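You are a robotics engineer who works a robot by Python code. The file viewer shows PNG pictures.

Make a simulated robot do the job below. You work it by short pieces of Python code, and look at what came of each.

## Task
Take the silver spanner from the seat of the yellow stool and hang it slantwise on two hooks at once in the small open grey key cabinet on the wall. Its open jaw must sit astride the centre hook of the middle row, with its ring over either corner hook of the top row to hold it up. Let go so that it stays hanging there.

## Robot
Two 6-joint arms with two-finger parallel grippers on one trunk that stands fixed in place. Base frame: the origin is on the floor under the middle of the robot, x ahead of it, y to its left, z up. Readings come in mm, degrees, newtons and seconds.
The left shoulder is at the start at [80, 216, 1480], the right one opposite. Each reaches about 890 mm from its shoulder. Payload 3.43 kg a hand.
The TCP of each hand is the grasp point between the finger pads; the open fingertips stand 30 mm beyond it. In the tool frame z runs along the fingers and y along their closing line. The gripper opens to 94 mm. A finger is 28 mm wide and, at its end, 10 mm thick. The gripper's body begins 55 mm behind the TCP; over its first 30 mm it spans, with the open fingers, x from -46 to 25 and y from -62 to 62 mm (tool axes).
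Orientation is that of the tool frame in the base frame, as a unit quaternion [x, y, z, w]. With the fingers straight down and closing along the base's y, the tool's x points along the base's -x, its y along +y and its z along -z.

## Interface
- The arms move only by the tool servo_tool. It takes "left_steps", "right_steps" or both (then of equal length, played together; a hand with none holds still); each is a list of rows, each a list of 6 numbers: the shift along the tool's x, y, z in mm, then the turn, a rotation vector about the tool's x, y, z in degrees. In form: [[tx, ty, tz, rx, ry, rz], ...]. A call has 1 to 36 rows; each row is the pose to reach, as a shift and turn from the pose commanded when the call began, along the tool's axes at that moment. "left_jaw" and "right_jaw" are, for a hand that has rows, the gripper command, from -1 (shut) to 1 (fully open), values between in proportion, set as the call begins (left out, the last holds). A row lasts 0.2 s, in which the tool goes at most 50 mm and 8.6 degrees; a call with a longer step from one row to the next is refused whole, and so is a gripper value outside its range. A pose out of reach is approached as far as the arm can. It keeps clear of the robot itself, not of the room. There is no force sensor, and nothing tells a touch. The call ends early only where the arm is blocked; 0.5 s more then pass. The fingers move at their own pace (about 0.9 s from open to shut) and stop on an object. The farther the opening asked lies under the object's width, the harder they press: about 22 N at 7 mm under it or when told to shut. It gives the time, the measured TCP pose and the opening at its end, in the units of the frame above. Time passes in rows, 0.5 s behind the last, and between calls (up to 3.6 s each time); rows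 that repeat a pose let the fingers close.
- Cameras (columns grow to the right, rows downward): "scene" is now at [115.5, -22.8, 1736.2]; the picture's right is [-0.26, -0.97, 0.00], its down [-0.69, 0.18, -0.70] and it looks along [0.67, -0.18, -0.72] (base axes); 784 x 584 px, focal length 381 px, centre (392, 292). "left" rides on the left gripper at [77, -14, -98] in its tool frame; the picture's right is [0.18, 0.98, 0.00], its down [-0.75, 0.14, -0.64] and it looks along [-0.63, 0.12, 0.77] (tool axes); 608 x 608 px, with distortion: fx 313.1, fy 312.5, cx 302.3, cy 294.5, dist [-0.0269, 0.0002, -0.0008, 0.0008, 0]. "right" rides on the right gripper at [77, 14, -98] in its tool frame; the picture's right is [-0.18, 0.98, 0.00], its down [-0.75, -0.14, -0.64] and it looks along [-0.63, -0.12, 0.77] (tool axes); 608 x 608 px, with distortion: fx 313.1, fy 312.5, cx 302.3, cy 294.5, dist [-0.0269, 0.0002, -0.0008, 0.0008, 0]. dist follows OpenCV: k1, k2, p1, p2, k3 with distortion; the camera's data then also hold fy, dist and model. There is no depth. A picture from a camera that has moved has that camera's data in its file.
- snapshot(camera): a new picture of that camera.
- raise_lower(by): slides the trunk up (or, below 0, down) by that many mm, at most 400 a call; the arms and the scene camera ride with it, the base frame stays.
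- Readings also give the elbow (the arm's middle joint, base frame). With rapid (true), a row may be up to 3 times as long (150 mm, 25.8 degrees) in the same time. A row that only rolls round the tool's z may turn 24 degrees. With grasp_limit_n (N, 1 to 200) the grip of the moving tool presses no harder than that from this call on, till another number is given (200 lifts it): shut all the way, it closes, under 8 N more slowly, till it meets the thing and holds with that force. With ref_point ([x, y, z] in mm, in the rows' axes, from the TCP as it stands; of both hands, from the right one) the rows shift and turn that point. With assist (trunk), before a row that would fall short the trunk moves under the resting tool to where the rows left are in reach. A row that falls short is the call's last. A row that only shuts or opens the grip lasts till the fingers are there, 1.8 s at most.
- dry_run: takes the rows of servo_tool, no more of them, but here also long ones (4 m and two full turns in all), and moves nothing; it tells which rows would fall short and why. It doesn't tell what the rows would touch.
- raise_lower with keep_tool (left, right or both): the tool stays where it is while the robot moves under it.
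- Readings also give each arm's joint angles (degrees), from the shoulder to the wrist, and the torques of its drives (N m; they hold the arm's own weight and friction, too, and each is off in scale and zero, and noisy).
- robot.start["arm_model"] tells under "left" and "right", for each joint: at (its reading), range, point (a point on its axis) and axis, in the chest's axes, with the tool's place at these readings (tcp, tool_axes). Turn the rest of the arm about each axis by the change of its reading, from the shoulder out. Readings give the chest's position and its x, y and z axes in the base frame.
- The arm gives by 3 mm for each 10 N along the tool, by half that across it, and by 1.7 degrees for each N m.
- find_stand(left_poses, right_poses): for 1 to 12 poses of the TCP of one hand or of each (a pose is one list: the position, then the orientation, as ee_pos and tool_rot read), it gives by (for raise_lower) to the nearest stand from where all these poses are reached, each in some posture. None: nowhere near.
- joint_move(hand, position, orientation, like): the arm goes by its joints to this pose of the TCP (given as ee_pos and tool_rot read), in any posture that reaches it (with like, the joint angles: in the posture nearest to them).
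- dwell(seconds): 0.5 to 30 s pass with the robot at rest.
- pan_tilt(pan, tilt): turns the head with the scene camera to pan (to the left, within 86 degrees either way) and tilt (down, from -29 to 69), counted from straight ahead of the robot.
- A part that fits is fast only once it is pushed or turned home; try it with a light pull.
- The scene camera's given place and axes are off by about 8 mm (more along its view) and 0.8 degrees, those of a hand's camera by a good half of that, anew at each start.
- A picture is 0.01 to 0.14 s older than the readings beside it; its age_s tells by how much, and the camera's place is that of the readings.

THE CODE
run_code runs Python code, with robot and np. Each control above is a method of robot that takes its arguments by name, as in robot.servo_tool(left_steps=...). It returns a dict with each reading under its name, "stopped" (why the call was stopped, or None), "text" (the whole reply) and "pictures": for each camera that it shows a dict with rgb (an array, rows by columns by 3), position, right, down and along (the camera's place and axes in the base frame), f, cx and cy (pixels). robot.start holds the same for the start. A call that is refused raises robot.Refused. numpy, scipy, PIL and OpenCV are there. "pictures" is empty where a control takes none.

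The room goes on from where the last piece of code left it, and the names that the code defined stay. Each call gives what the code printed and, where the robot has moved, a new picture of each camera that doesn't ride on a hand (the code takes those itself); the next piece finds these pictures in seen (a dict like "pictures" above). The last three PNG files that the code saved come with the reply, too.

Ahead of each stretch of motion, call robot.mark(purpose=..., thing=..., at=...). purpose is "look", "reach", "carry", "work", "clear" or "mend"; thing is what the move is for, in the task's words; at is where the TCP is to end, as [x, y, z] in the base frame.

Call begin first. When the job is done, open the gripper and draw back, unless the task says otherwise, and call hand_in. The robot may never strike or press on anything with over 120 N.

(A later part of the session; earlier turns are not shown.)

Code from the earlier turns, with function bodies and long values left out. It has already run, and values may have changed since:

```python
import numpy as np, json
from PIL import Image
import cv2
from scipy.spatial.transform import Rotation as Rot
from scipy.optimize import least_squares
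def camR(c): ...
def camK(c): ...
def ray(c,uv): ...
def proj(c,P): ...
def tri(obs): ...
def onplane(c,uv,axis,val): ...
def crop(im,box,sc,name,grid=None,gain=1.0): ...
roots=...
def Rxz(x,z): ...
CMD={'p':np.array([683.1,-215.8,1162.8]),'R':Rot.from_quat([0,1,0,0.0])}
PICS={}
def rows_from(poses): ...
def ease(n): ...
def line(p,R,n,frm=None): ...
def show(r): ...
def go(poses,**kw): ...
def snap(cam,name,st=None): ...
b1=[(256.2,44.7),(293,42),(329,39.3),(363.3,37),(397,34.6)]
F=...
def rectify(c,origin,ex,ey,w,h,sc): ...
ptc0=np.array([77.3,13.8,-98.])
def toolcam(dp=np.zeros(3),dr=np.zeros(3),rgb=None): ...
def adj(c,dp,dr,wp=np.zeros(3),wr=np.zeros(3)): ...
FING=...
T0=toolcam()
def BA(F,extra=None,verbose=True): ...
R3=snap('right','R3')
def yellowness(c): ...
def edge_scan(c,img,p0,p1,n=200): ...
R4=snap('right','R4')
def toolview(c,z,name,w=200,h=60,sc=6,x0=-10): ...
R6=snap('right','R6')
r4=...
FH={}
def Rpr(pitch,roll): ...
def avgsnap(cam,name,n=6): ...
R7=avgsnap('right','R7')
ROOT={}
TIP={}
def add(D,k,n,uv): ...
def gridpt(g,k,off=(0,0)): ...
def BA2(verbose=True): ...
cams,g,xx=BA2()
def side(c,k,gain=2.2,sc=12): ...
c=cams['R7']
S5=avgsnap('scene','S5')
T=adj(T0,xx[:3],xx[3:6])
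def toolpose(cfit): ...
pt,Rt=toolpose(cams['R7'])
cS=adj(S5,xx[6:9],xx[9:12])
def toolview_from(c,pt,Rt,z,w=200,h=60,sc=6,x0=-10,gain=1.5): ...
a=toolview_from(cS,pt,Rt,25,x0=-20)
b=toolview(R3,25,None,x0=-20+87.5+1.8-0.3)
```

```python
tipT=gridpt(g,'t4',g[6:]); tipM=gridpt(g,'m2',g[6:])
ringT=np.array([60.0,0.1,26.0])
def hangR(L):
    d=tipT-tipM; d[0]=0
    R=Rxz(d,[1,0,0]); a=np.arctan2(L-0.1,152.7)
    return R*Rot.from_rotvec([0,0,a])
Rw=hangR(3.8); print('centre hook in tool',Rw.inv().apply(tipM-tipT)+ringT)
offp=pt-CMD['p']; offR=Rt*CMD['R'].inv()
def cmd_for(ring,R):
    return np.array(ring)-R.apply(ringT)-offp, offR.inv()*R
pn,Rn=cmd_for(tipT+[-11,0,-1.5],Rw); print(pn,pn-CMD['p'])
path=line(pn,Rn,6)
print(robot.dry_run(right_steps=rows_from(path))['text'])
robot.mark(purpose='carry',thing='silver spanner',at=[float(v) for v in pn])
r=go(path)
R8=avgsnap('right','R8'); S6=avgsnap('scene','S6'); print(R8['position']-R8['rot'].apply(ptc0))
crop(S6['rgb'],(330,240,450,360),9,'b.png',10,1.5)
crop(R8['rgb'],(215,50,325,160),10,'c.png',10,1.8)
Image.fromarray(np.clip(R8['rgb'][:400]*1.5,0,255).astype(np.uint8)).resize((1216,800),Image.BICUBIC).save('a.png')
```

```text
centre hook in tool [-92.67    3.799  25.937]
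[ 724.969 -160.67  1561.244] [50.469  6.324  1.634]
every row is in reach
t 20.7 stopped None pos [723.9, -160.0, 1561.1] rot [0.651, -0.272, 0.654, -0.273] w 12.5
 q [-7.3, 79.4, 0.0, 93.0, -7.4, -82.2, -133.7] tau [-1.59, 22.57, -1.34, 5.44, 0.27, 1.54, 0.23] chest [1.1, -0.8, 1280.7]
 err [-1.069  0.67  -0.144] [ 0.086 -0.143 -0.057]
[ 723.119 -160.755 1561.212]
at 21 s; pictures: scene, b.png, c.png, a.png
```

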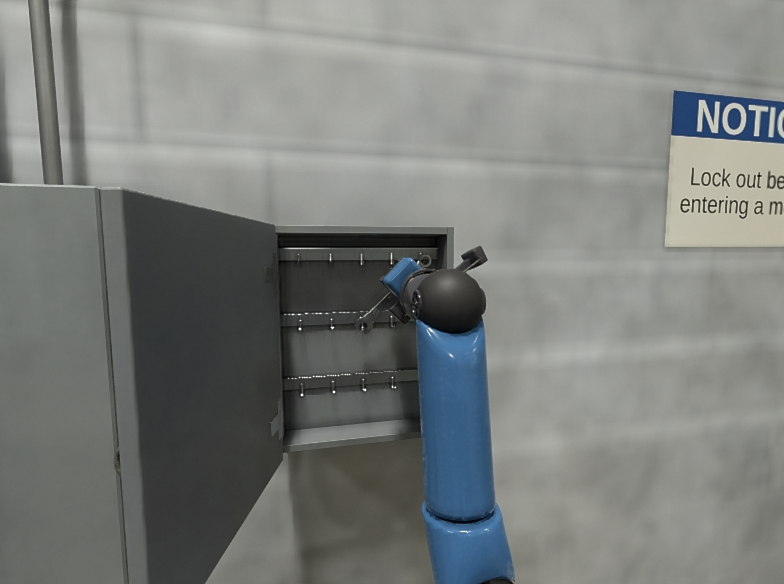

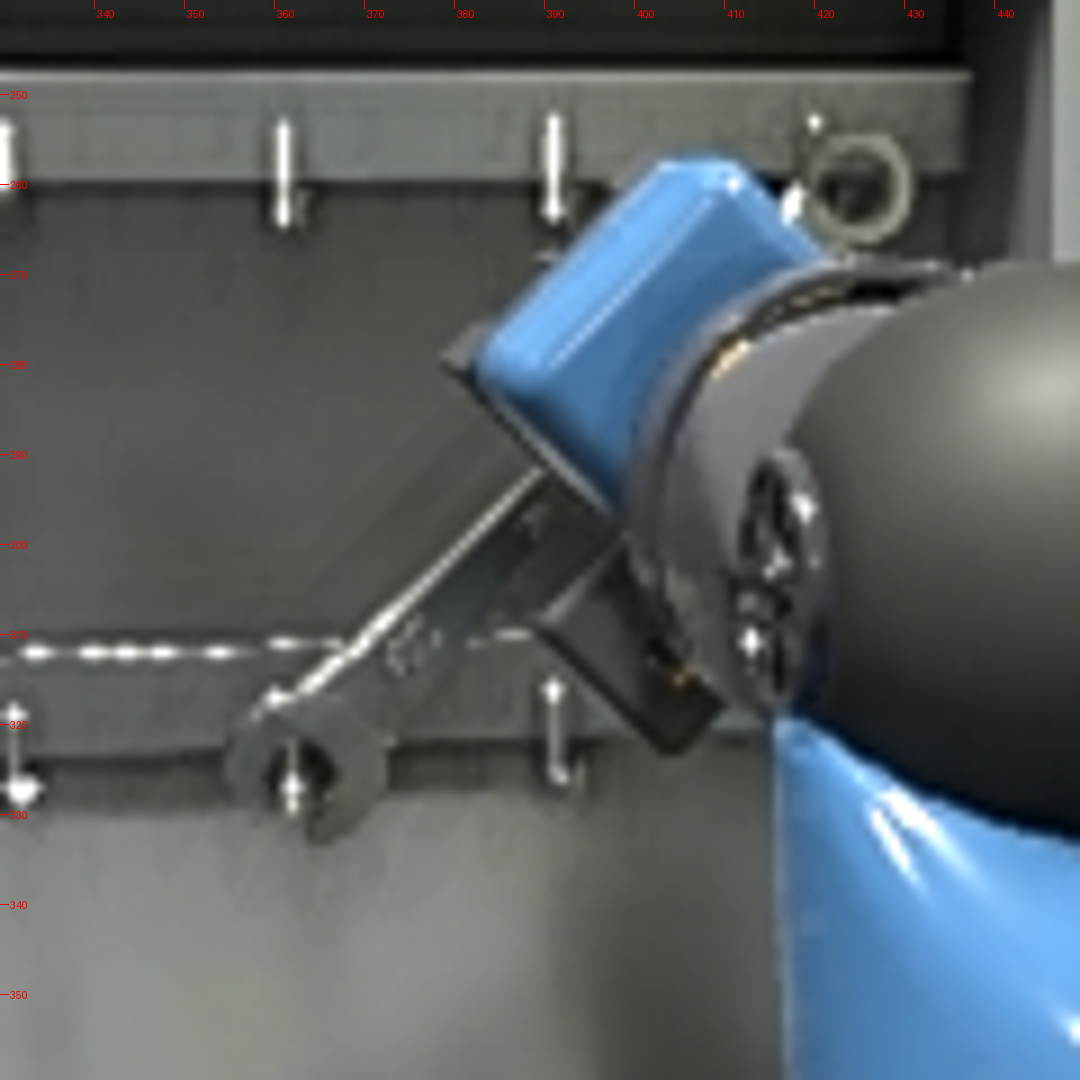

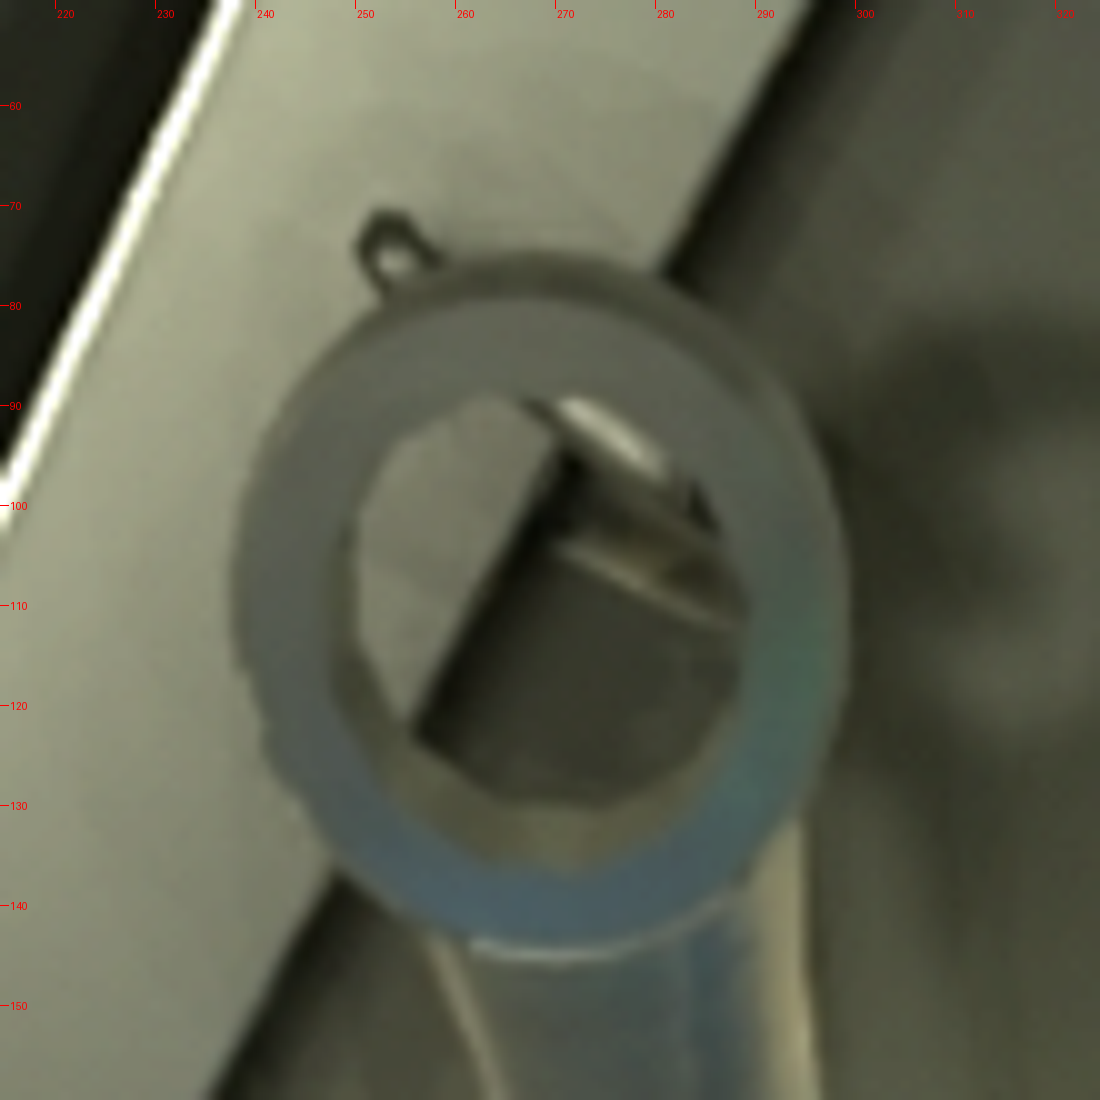

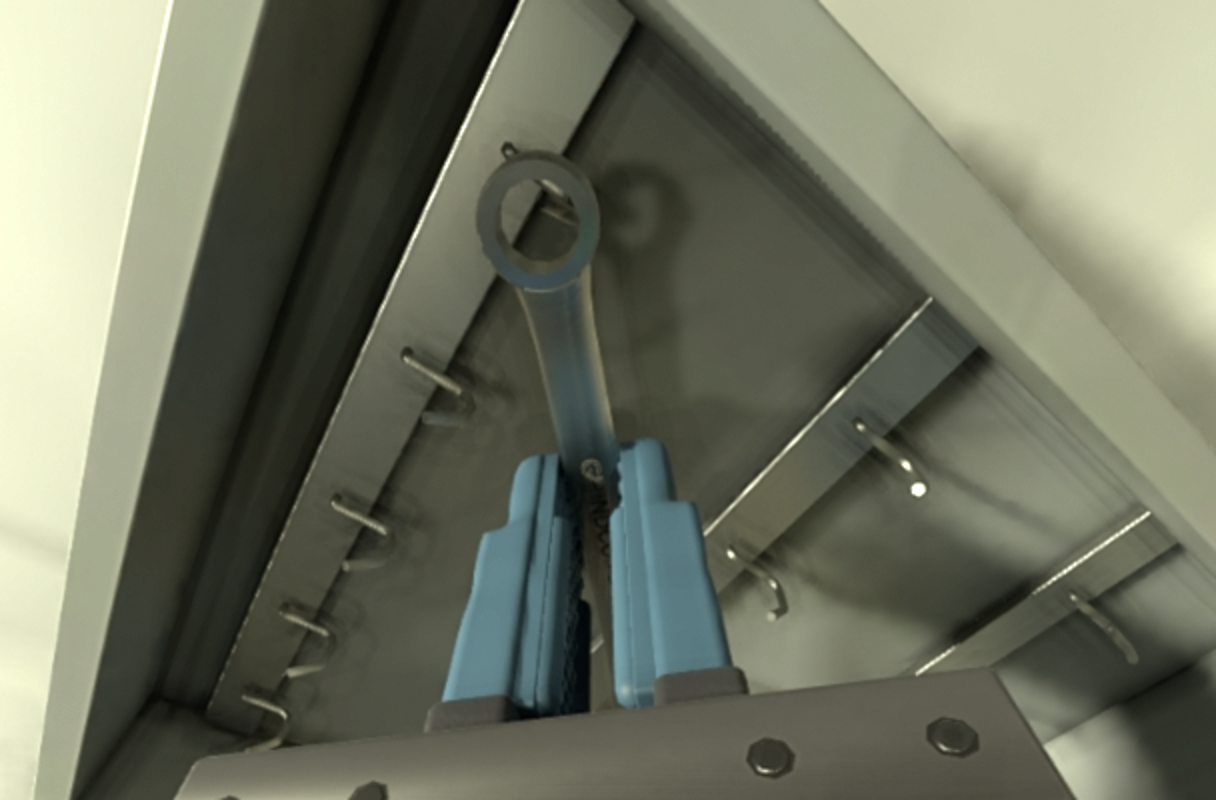

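```python
crop(R8['rgb'],(110,165,250,385),5,'a.png',10,2.2)
crop(R8['rgb'],(350,195,480,325),8,'b.png',10,1.6)
crop(R8['rgb'],(520,280,590,345),10,'c.png',10,1.6)
c8=adj(R8,xx[:3],xx[3:6])
for k in ('t4','t3','t2','t1','t0','m4','m3','b4'): print(k,proj(c8,[gridpt(g,k),gridpt(g,k,g[6:])]).ravel())
```

```text
t4 [254.147  74.439 272.619  99.489]
t3 [203.239 177.432 213.444 207.963]
t2 [167.713 250.783 173.564 282.332]
t1 [141.784 305.114 145.181 335.904]
t0 [122.143 346.739 124.08  376.1  ]
m4 [430.54  212.137 459.461 243.349]
m3 [366.005 275.847 386.054 307.144]
b4 [537.295 297.791 566.375 327.928]
at 21 s; pictures: a.png, b.png, c.png
```

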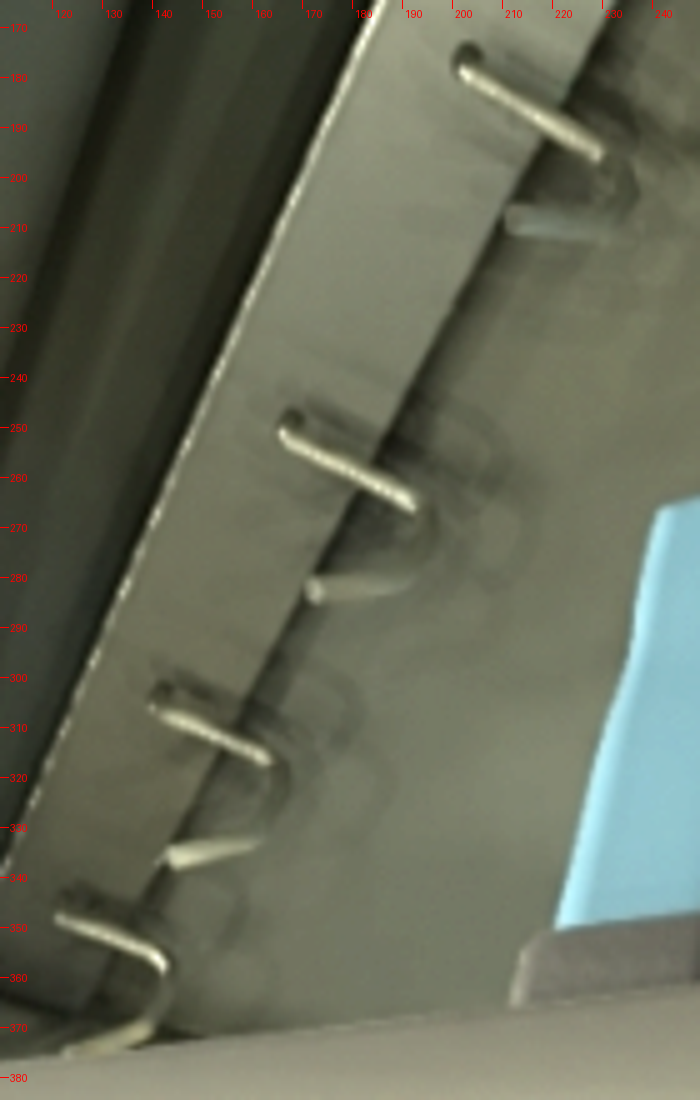

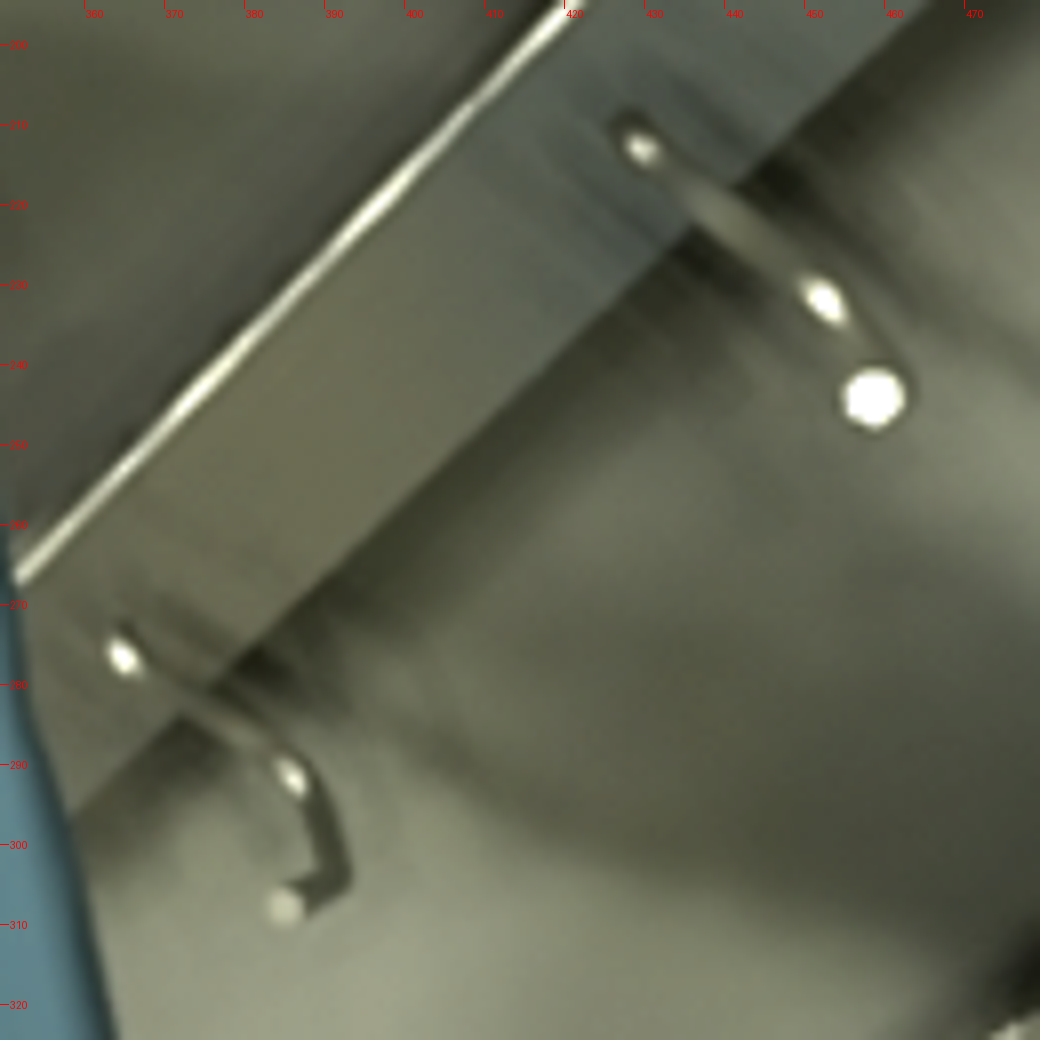

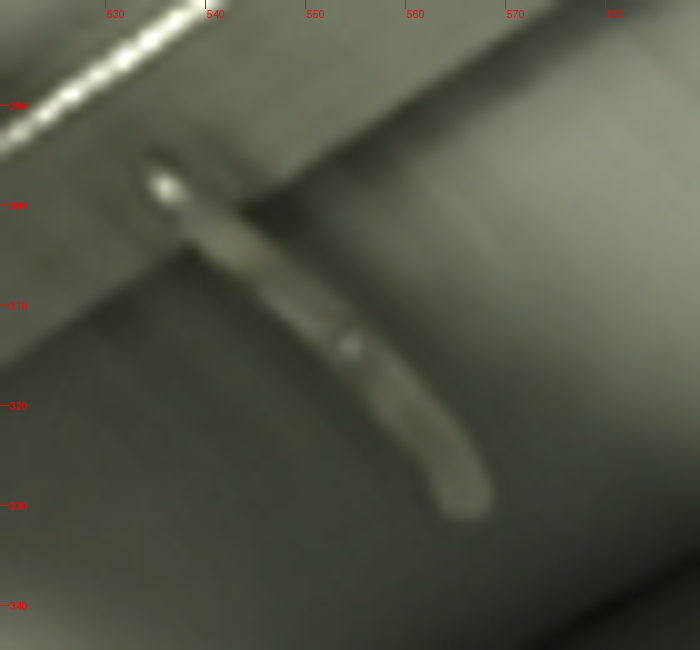

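```python
for k,uv in dict(t4=(253.5,75.3),t3=(202.4,178.2),t2=(166.5,250.8),t1=(140.6,305.5),t0=(121.3,347.5),m4=(429.7,212.9),m3=(364.8,276.4),b4=(536,298.1)).items(): add(ROOT,k,'R8',uv)
for k,uv in dict(m4=(458.7,244.2),m3=(385.1,307.8),b4=(566,328.7),t3=(212.4,208),t2=(172.4,282.6),t1=(144.3,336.2),t4=(271.5,100.7)).items(): add(TIP,k,'R8',uv)
cams,g,xx=BA2()
T=adj(T0,xx[:3],xx[3:6]); pt,Rt=toolpose(cams['R8'])
tipT=gridpt(g,'t4',g[6:]); tipM=gridpt(g,'m2',g[6:])
# ring centre: top face centre seen at this pixel, top face at tool z=21.7
o,d=ray(T,(267.9,113.3)); top=o+d*(21.7-o[2])/d[2]; print('ring top centre in tool',top)
toolview(R8,21.7,'a.png',w=40,h=30,sc=24,x0=60)
print('tool',pt,'off',pt-CMD['p'],np.degrees((Rt*CMD['R'].inv()).as_rotvec()))
print('tips',tipT,tipM,'in tool',Rt.inv().apply(tipT-pt),Rt.inv().apply(tipM-pt))
print('ring - tip',pt+Rt.apply(ringT)-tipT)
cS=adj(S6,xx[6:9],xx[9:12])
Image.fromarray(toolview_from(cS,pt,Rt,25,x0=-20)).save('b.png')
print('m2 tip px',proj(cS,tipM),'t4 tip px',proj(cS,tipT),'ring px',proj(cS,pt+Rt.apply([60,.1,22])))
```

```text
cost 37.29843191844497 289 right [-0.056 -0.207 -1.594 -0.158  0.772 -0.153] scene [-6.887  0.174 -3.805 -0.092  0.1    0.284]
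grid [ 783.491  -99.664 1504.501   52.738  110.401    0.071  -22.939  -10.916] +- [1.003 0.625 0.594 0.157 0.303 0.199 0.295 0.163]
{'three': array([ 604.666, -149.327,  652.657]), 'one': array([ 599.971, -151.221,  651.491]), 'tipL': array([ 643.939, -139.198,  651.371]), 'tipS': array([ 635.369, -126.215,  651.374]), 'ring': array([ 487.869, -188.016,  656.216])}
R0 [ 0.055 -0.08  -0.06  -0.012 -0.007 -0.001]
R1 [-0.233  0.745  0.098  0.068  0.021  0.006]
R2 [ 0.065 -0.676 -0.039 -0.035 -0.001 -0.015]
R7 [-0.317 -0.018  0.082  0.016  0.042  0.02 ]
R8 [ 0.077 -0.206 -0.12  -0.028 -0.004 -0.012]
tip t3 R7 [-1.037 -0.525]
tip t4 R7 [ 0.691 -1.61 ]
ring top centre in tool [60.007 -0.135 21.7  ]
tool [ 723.15  -161.031 1560.887] off [-1.82  -0.361 -0.358] [ 0.098 -0.017 -0.103]
tips [ 760.682 -205.169 1603.986] [ 760.552  -99.693 1493.585] in tool [61.6    0.394 37.679] [-91.024   4.794  37.182]
ring - tip [-11.675   1.358  -0.941]
m2 tip px [[363.39  326.049]] t4 tip px [[423.537 260.075]] ring px [[425.469 260.693]]
at 21 s; pictures: a.png, b.png
```

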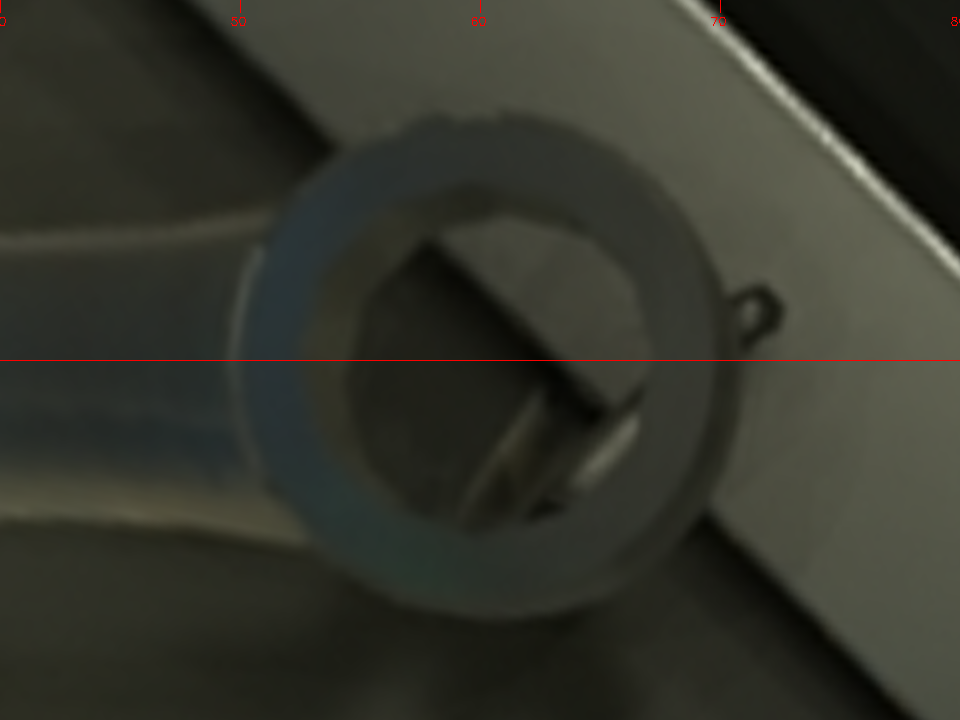

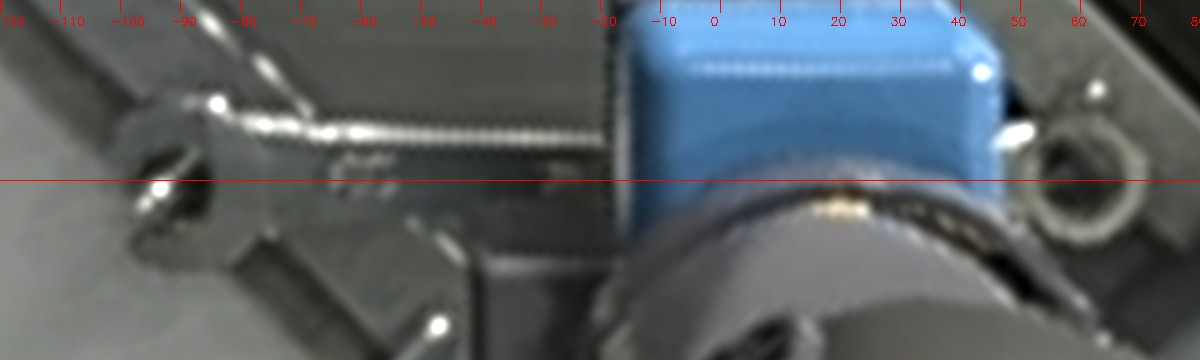

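```python
ringT=np.array([60.0,-0.15,26.0])
def state(name,guess=None):
    # tool pose from the hooks seen in a hand picture, by matching against R8
    pass
def ringpath(pts,R=None):
    R=R or Rw
    return [cmd_for(tipT+np.array(q,float),R) for q in pts]
offp=pt-CMD['p']; offR=Rt*CMD['R'].inv(); Rw=hangR(3.7)
path=ringpath([(-10.5,0.6,-1.0),(-8,0,-1.3),(-5,0,-1.7),(-2.5,0,-2.2),(-1,0,-2.6)])
print(np.round(rows_from(path),2))
robot.mark(purpose='carry',thing='silver spanner',at=[float(v) for v in path[-1][0]])
r=go(path)
R9=avgsnap('right','R9'); S7=avgsnap('scene','S7'); print(R9['position']-R9['rot'].apply(ptc0))
crop(S7['rgb'],(330,240,450,360),9,'b.png',10,1.5)
crop(R9['rgb'],(215,50,325,160),10,'c.png',10,1.8)
Image.fromarray(np.clip(R9['rgb'][:400]*1.5,0,255).astype(np.uint8)).resize((1216,800),Image.BICUBIC).save('a.png')
```

```text
[[ 0.56  1.12  1.03 -0.05 -0.14 -0.3 ]
 [ 0.77  1.76  3.53 -0.05 -0.14 -0.3 ]
 [ 0.49  2.05  6.53 -0.05 -0.14 -0.3 ]
 [ 0.13  2.41  9.03 -0.05 -0.14 -0.3 ]
 [-0.15  2.7  10.53 -0.05 -0.14 -0.3 ]]
t 21.9 stopped None pos [734.3, -162.6, 1559.0] rot [0.653, -0.27, 0.654, -0.269] w 12.5
 q [-6.8, 79.6, 0.0, 90.8, -7.0, -80.4, -134.0] tau [-1.52, 22.17, -1.2, 6.04, 0.25, 1.62, 0.24] chest [1.2, -0.9, 1280.7]
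 err [-1.202 -0.145 -0.243] [-0.124 -0.061 -0.208]
[ 734.253 -164.504 1557.474]
at 22 s; pictures: scene, b.png, c.png, a.png
```

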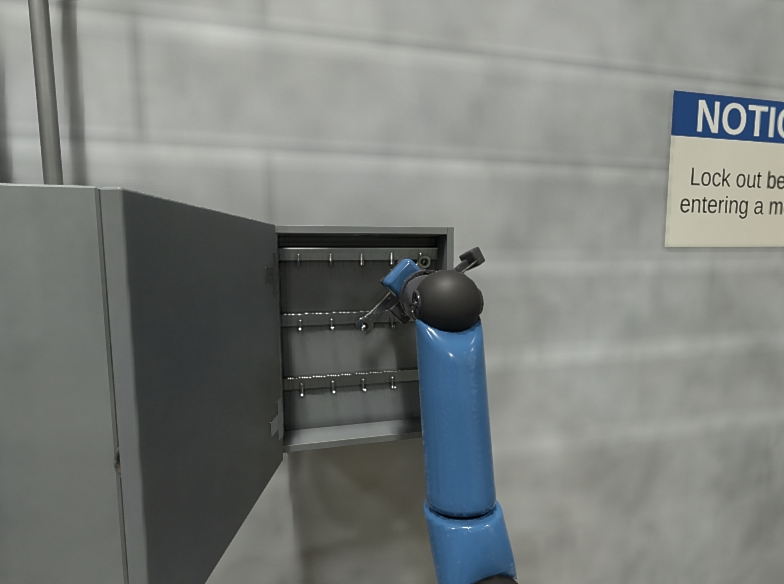

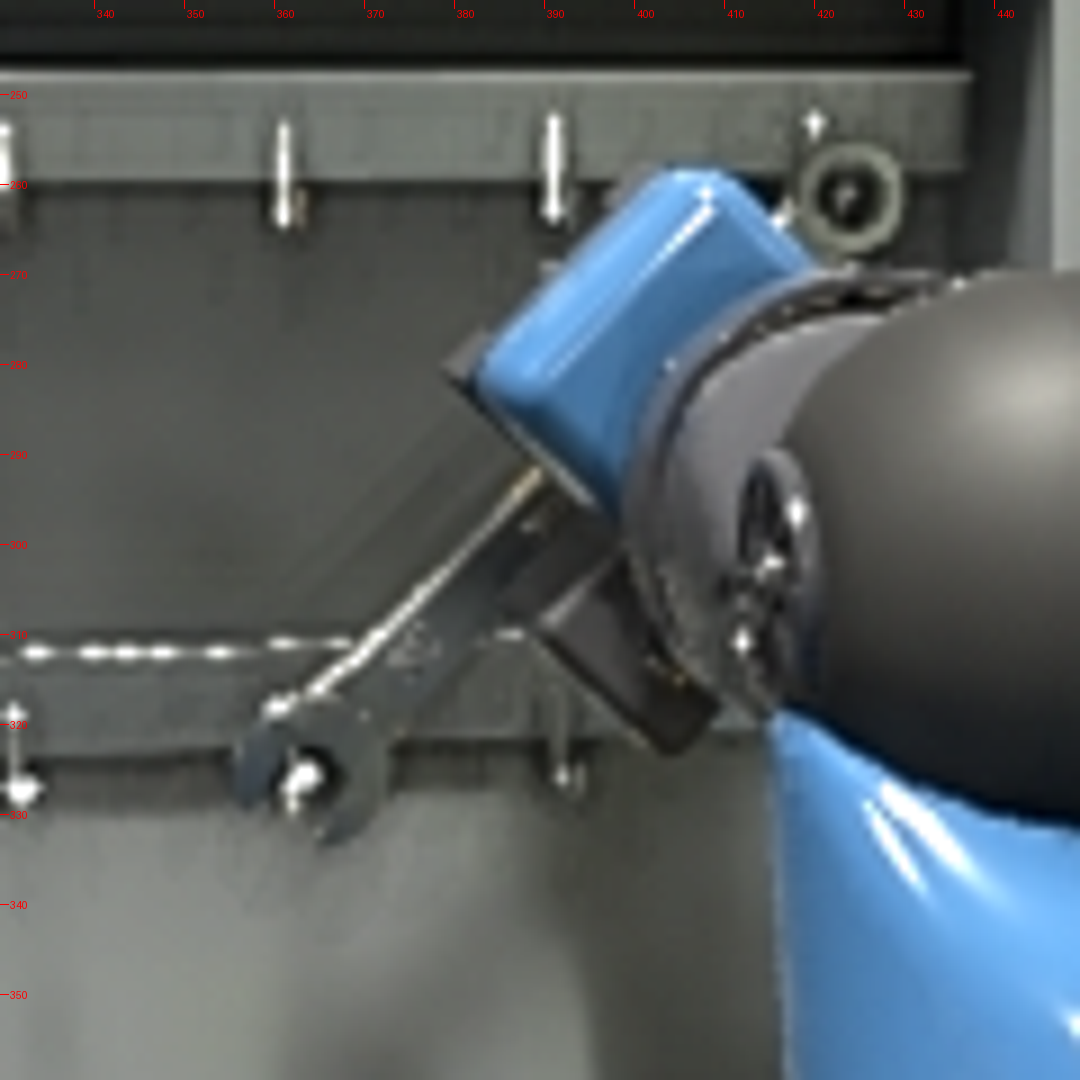

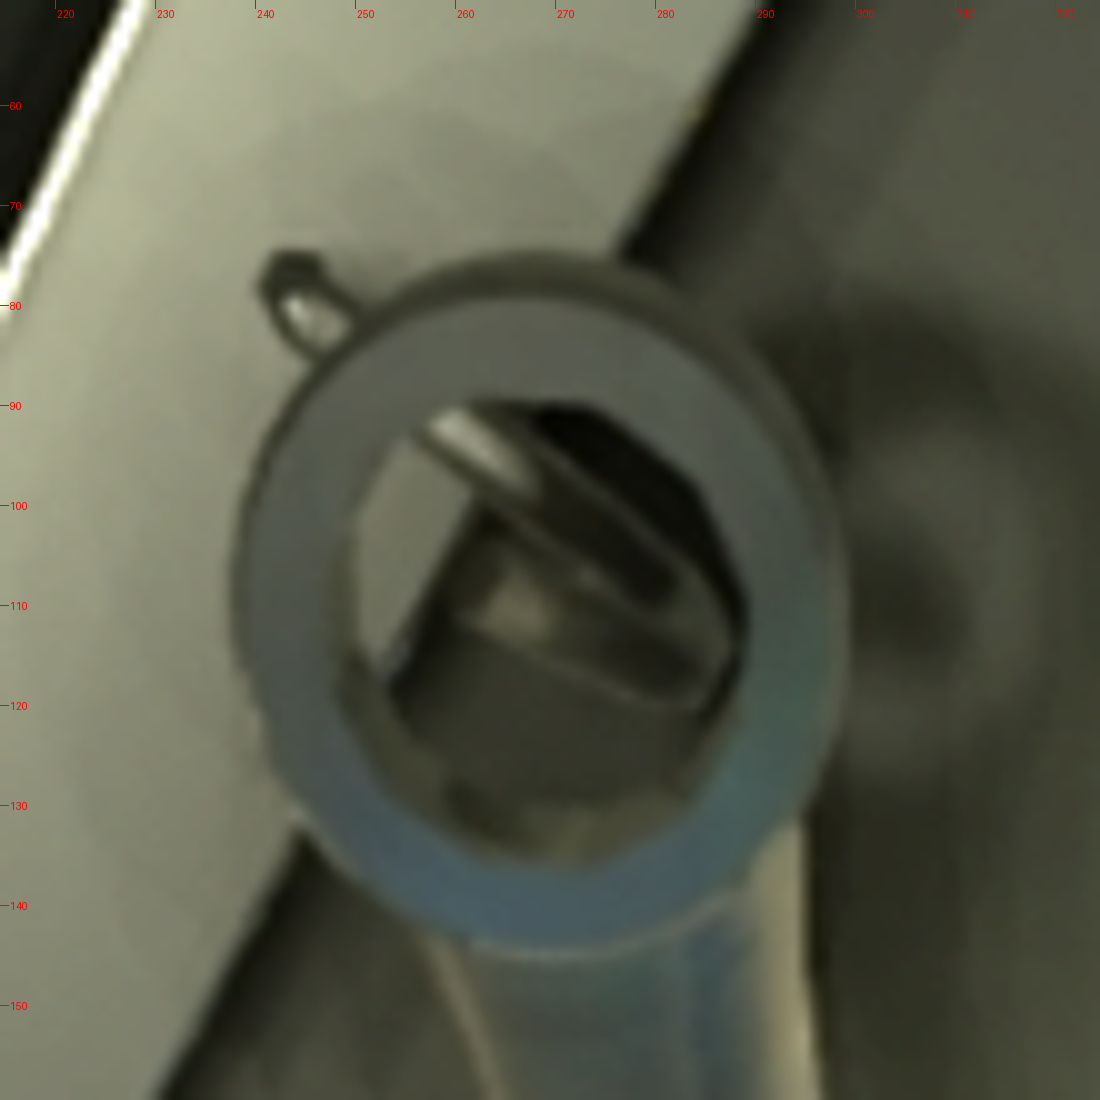

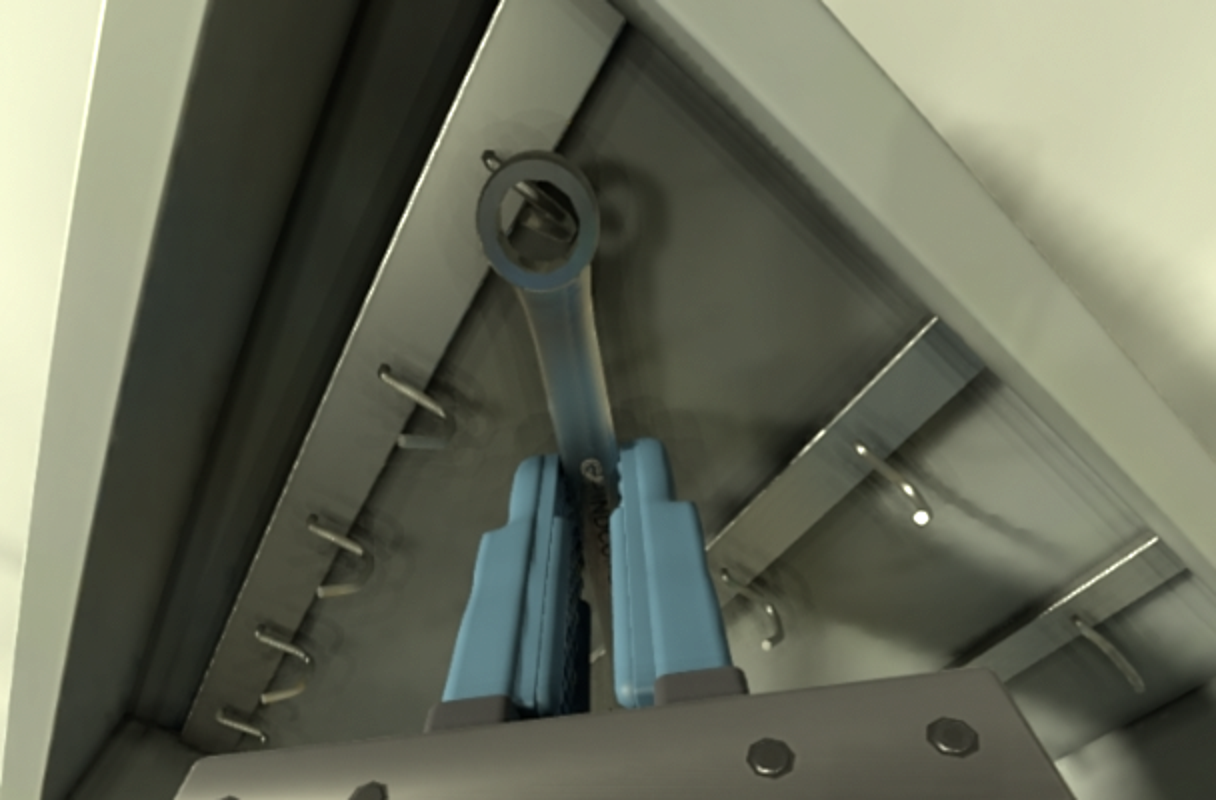

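```python
def pnp(name,rootobs,tipobs):
    c0=adj(PICS[name],xx[:3],xx[3:6])
    def f(v):
        c=adj(c0,np.zeros(3),np.zeros(3),v[:3],v[3:])
        res=[v[:3]/2,v[3:]/.12]
        res+=[(proj(c,gridpt(g,k))[0]-uv)/.6 for k,uv in rootobs.items()]
        res+=[(proj(c,gridpt(g,k,g[6:]))[0]-uv)/.6 for k,uv in tipobs.items()]
        return np.concatenate(res)
    o=least_squares(f,np.zeros(6),loss='soft_l1'); c=adj(c0,np.zeros(3),np.zeros(3),o.x[:3],o.x[3:])
    pt,Rt=toolpose(c); print('fit',o.x,'res',(o.fun[6:]*.6).round(1))
    print('off',pt-CMD['p'],np.degrees((Rt*CMD['R'].inv()).as_rotvec()))
    print('tips in tool',Rt.inv().apply(tipT-pt),Rt.inv().apply(tipM-pt),'ring - tip',pt+Rt.apply(ringT)-tipT)
    return c,pt,Rt
c9,pt,Rt=pnp('R9',dict(t4=(244.3,80.3),t3=(191.5,185.8),m4=(430.2,224.2),m3=(362,288),t2=(155.5,260.2),b4=(538.5,309.5)),dict(t4=(265.2,109.7),t3=(201,220.3),m4=(460.5,258.2),m3=(383,322.3),t2=(160.5,296)))
PROF=np.array([(-22.9,-10.9),(-14.5,-19.7),(-9,-19.9),(-4,-19),(-1,-16),(-.5,0)])
def overlay(c,box,sc,name,keys=('t4','t3','t2','m4','m3','m2'),gain=2.0):
    I=np.array(crop(c['rgb'],box,sc,name,10,gain))
    for k in keys:
        uv=proj(c,[gridpt(g,k,q) for q in PROF]); q=((uv-np.array(box[:2])+.5)*sc).astype(np.int32)
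        cv2.polylines(I,[q],False,(255,0,0),1)
    Image.fromarray(I).save(name)
overlay(c9,(145,60,325,310),5,'a.png')
overlay(c9,(290,210,480,345),6,'b.png',gain=1.5)
```

```text
fit [-0.308  0.813  1.821 -0.053  0.074  0.028] res [ 0.1 -0.4  0.2  1.  -0.3  0.   0.4  0.2  0.1  1.4  0.1  1.5 -2.2 -1.8  0.4  0.1 -0.5  0.  -0.  -0.4  0.3 -0.2]
off [-1.743 -1.019 -0.043] [-0.091  0.015 -0.097]
tips in tool [61.169 -2.039 26.894] [-91.487   1.055  26.836] ring - tip [-0.895 -0.515 -2.161]
at 22 s; pictures: a.png, b.png
```

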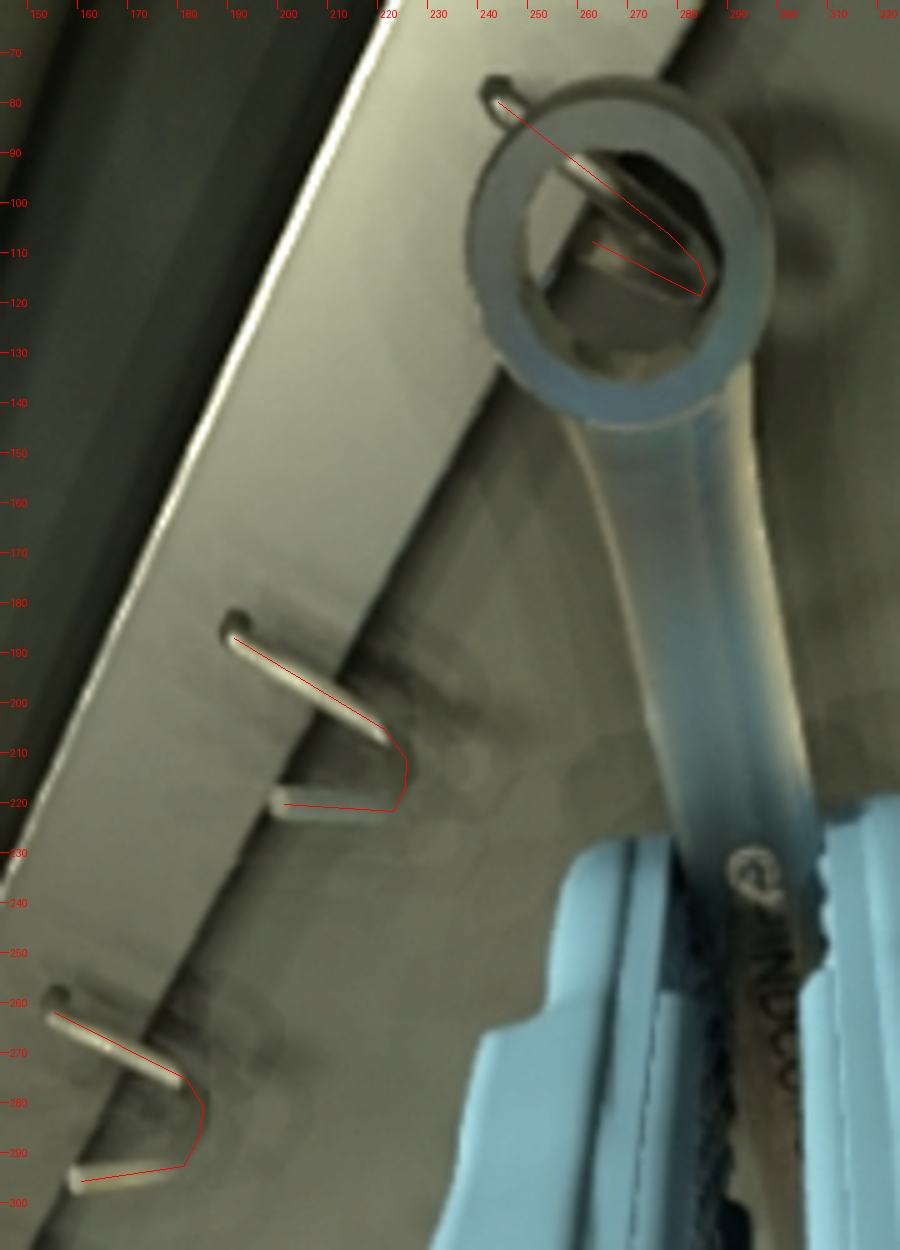

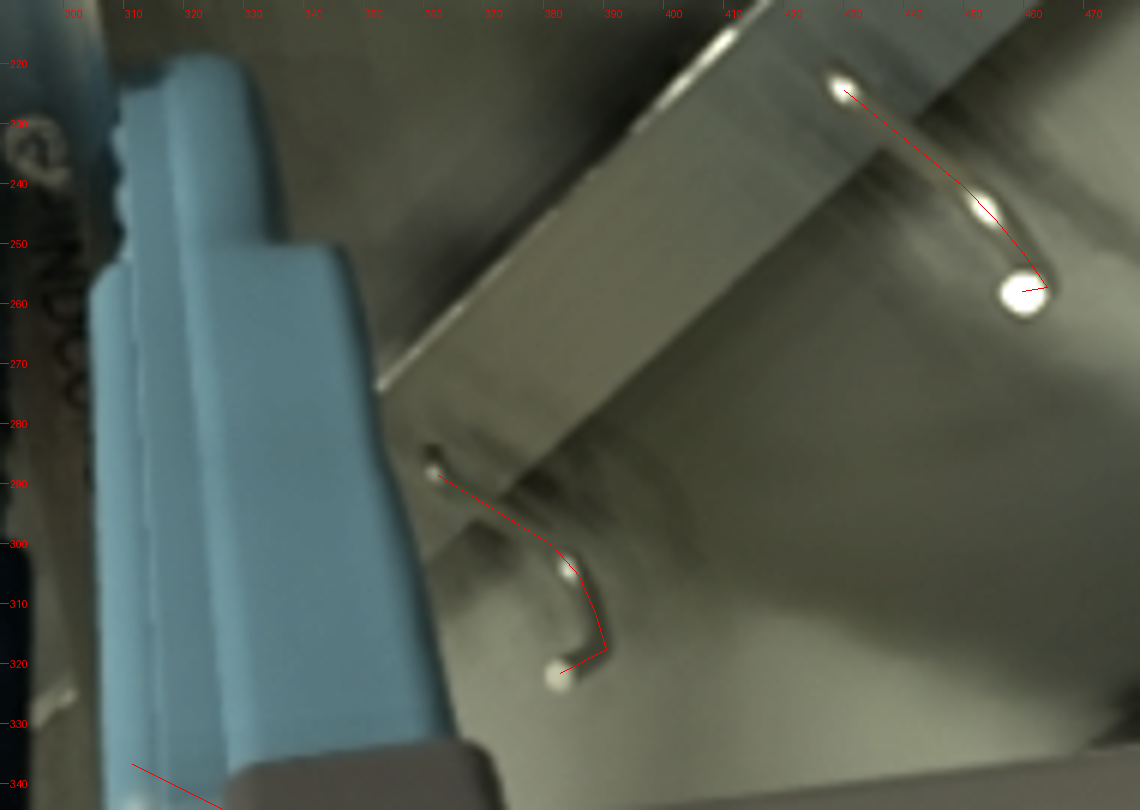

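```python
offp=pt-CMD['p']; offR=Rt*CMD['R'].inv()
pts=[((1.5,0,-3.6),3.6),((4.5,0,-5.0),3.7),((7.5,0,-6.5),3.7),((10.5,0,-8.3),3.6),((12.8,0,-10.3),3.3),((13.8,0,-12.3),2.9),((14,0,-13.6),2.6)]
path=[cmd_for(tipT+np.array(q),hangR(L)) for q,L in pts]
print(np.round(rows_from(path),2))
robot.mark(purpose='carry',thing='silver spanner',at=[float(v) for v in path[-1][0]])
r=go(path)
R10=avgsnap('right','R10'); S8=avgsnap('scene','S8'); print(R10['position']-R10['rot'].apply(ptc0))
crop(S8['rgb'],(330,240,450,360),9,'b.png',10,1.5)
crop(R10['rgb'],(200,50,310,160),10,'c.png',10,1.8)
Image.fromarray(np.clip(R10['rgb'][:400]*1.5,0,255).astype(np.uint8)).resize((1216,800),Image.BICUBIC).save('a.png')
```

```text
[[-1.39  0.5   2.42  0.02  0.03  0.15]
 [-2.38  1.46  5.43  0.02  0.03  0.19]
 [-3.44  2.52  8.43  0.02  0.03  0.19]
 [-4.7   3.83 11.43  0.02  0.03  0.15]
 [-6.12  5.37 13.73  0.02  0.03  0.04]
 [-7.53  6.94 14.73  0.02  0.03 -0.11]
 [-8.45  7.97 14.93  0.02  0.03 -0.22]]
t 23.5 stopped None pos [748.3, -160.7, 1549.9] rot [0.653, -0.267, 0.656, -0.269] w 12.5
 q [-6.6, 78.6, 0.0, 89.2, -6.6, -77.5, -134.0] tau [-1.79, 17.76, -1.29, 3.94, 0.35, 0.32, 0.37] chest [-0.4, -0.3, 1280.6]
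 err [-2.125  1.405  2.275] [-0.187 -0.271 -0.039]
[ 746.061 -163.75  1548.268]
at 24 s; pictures: scene, b.png, c.png, a.png
```

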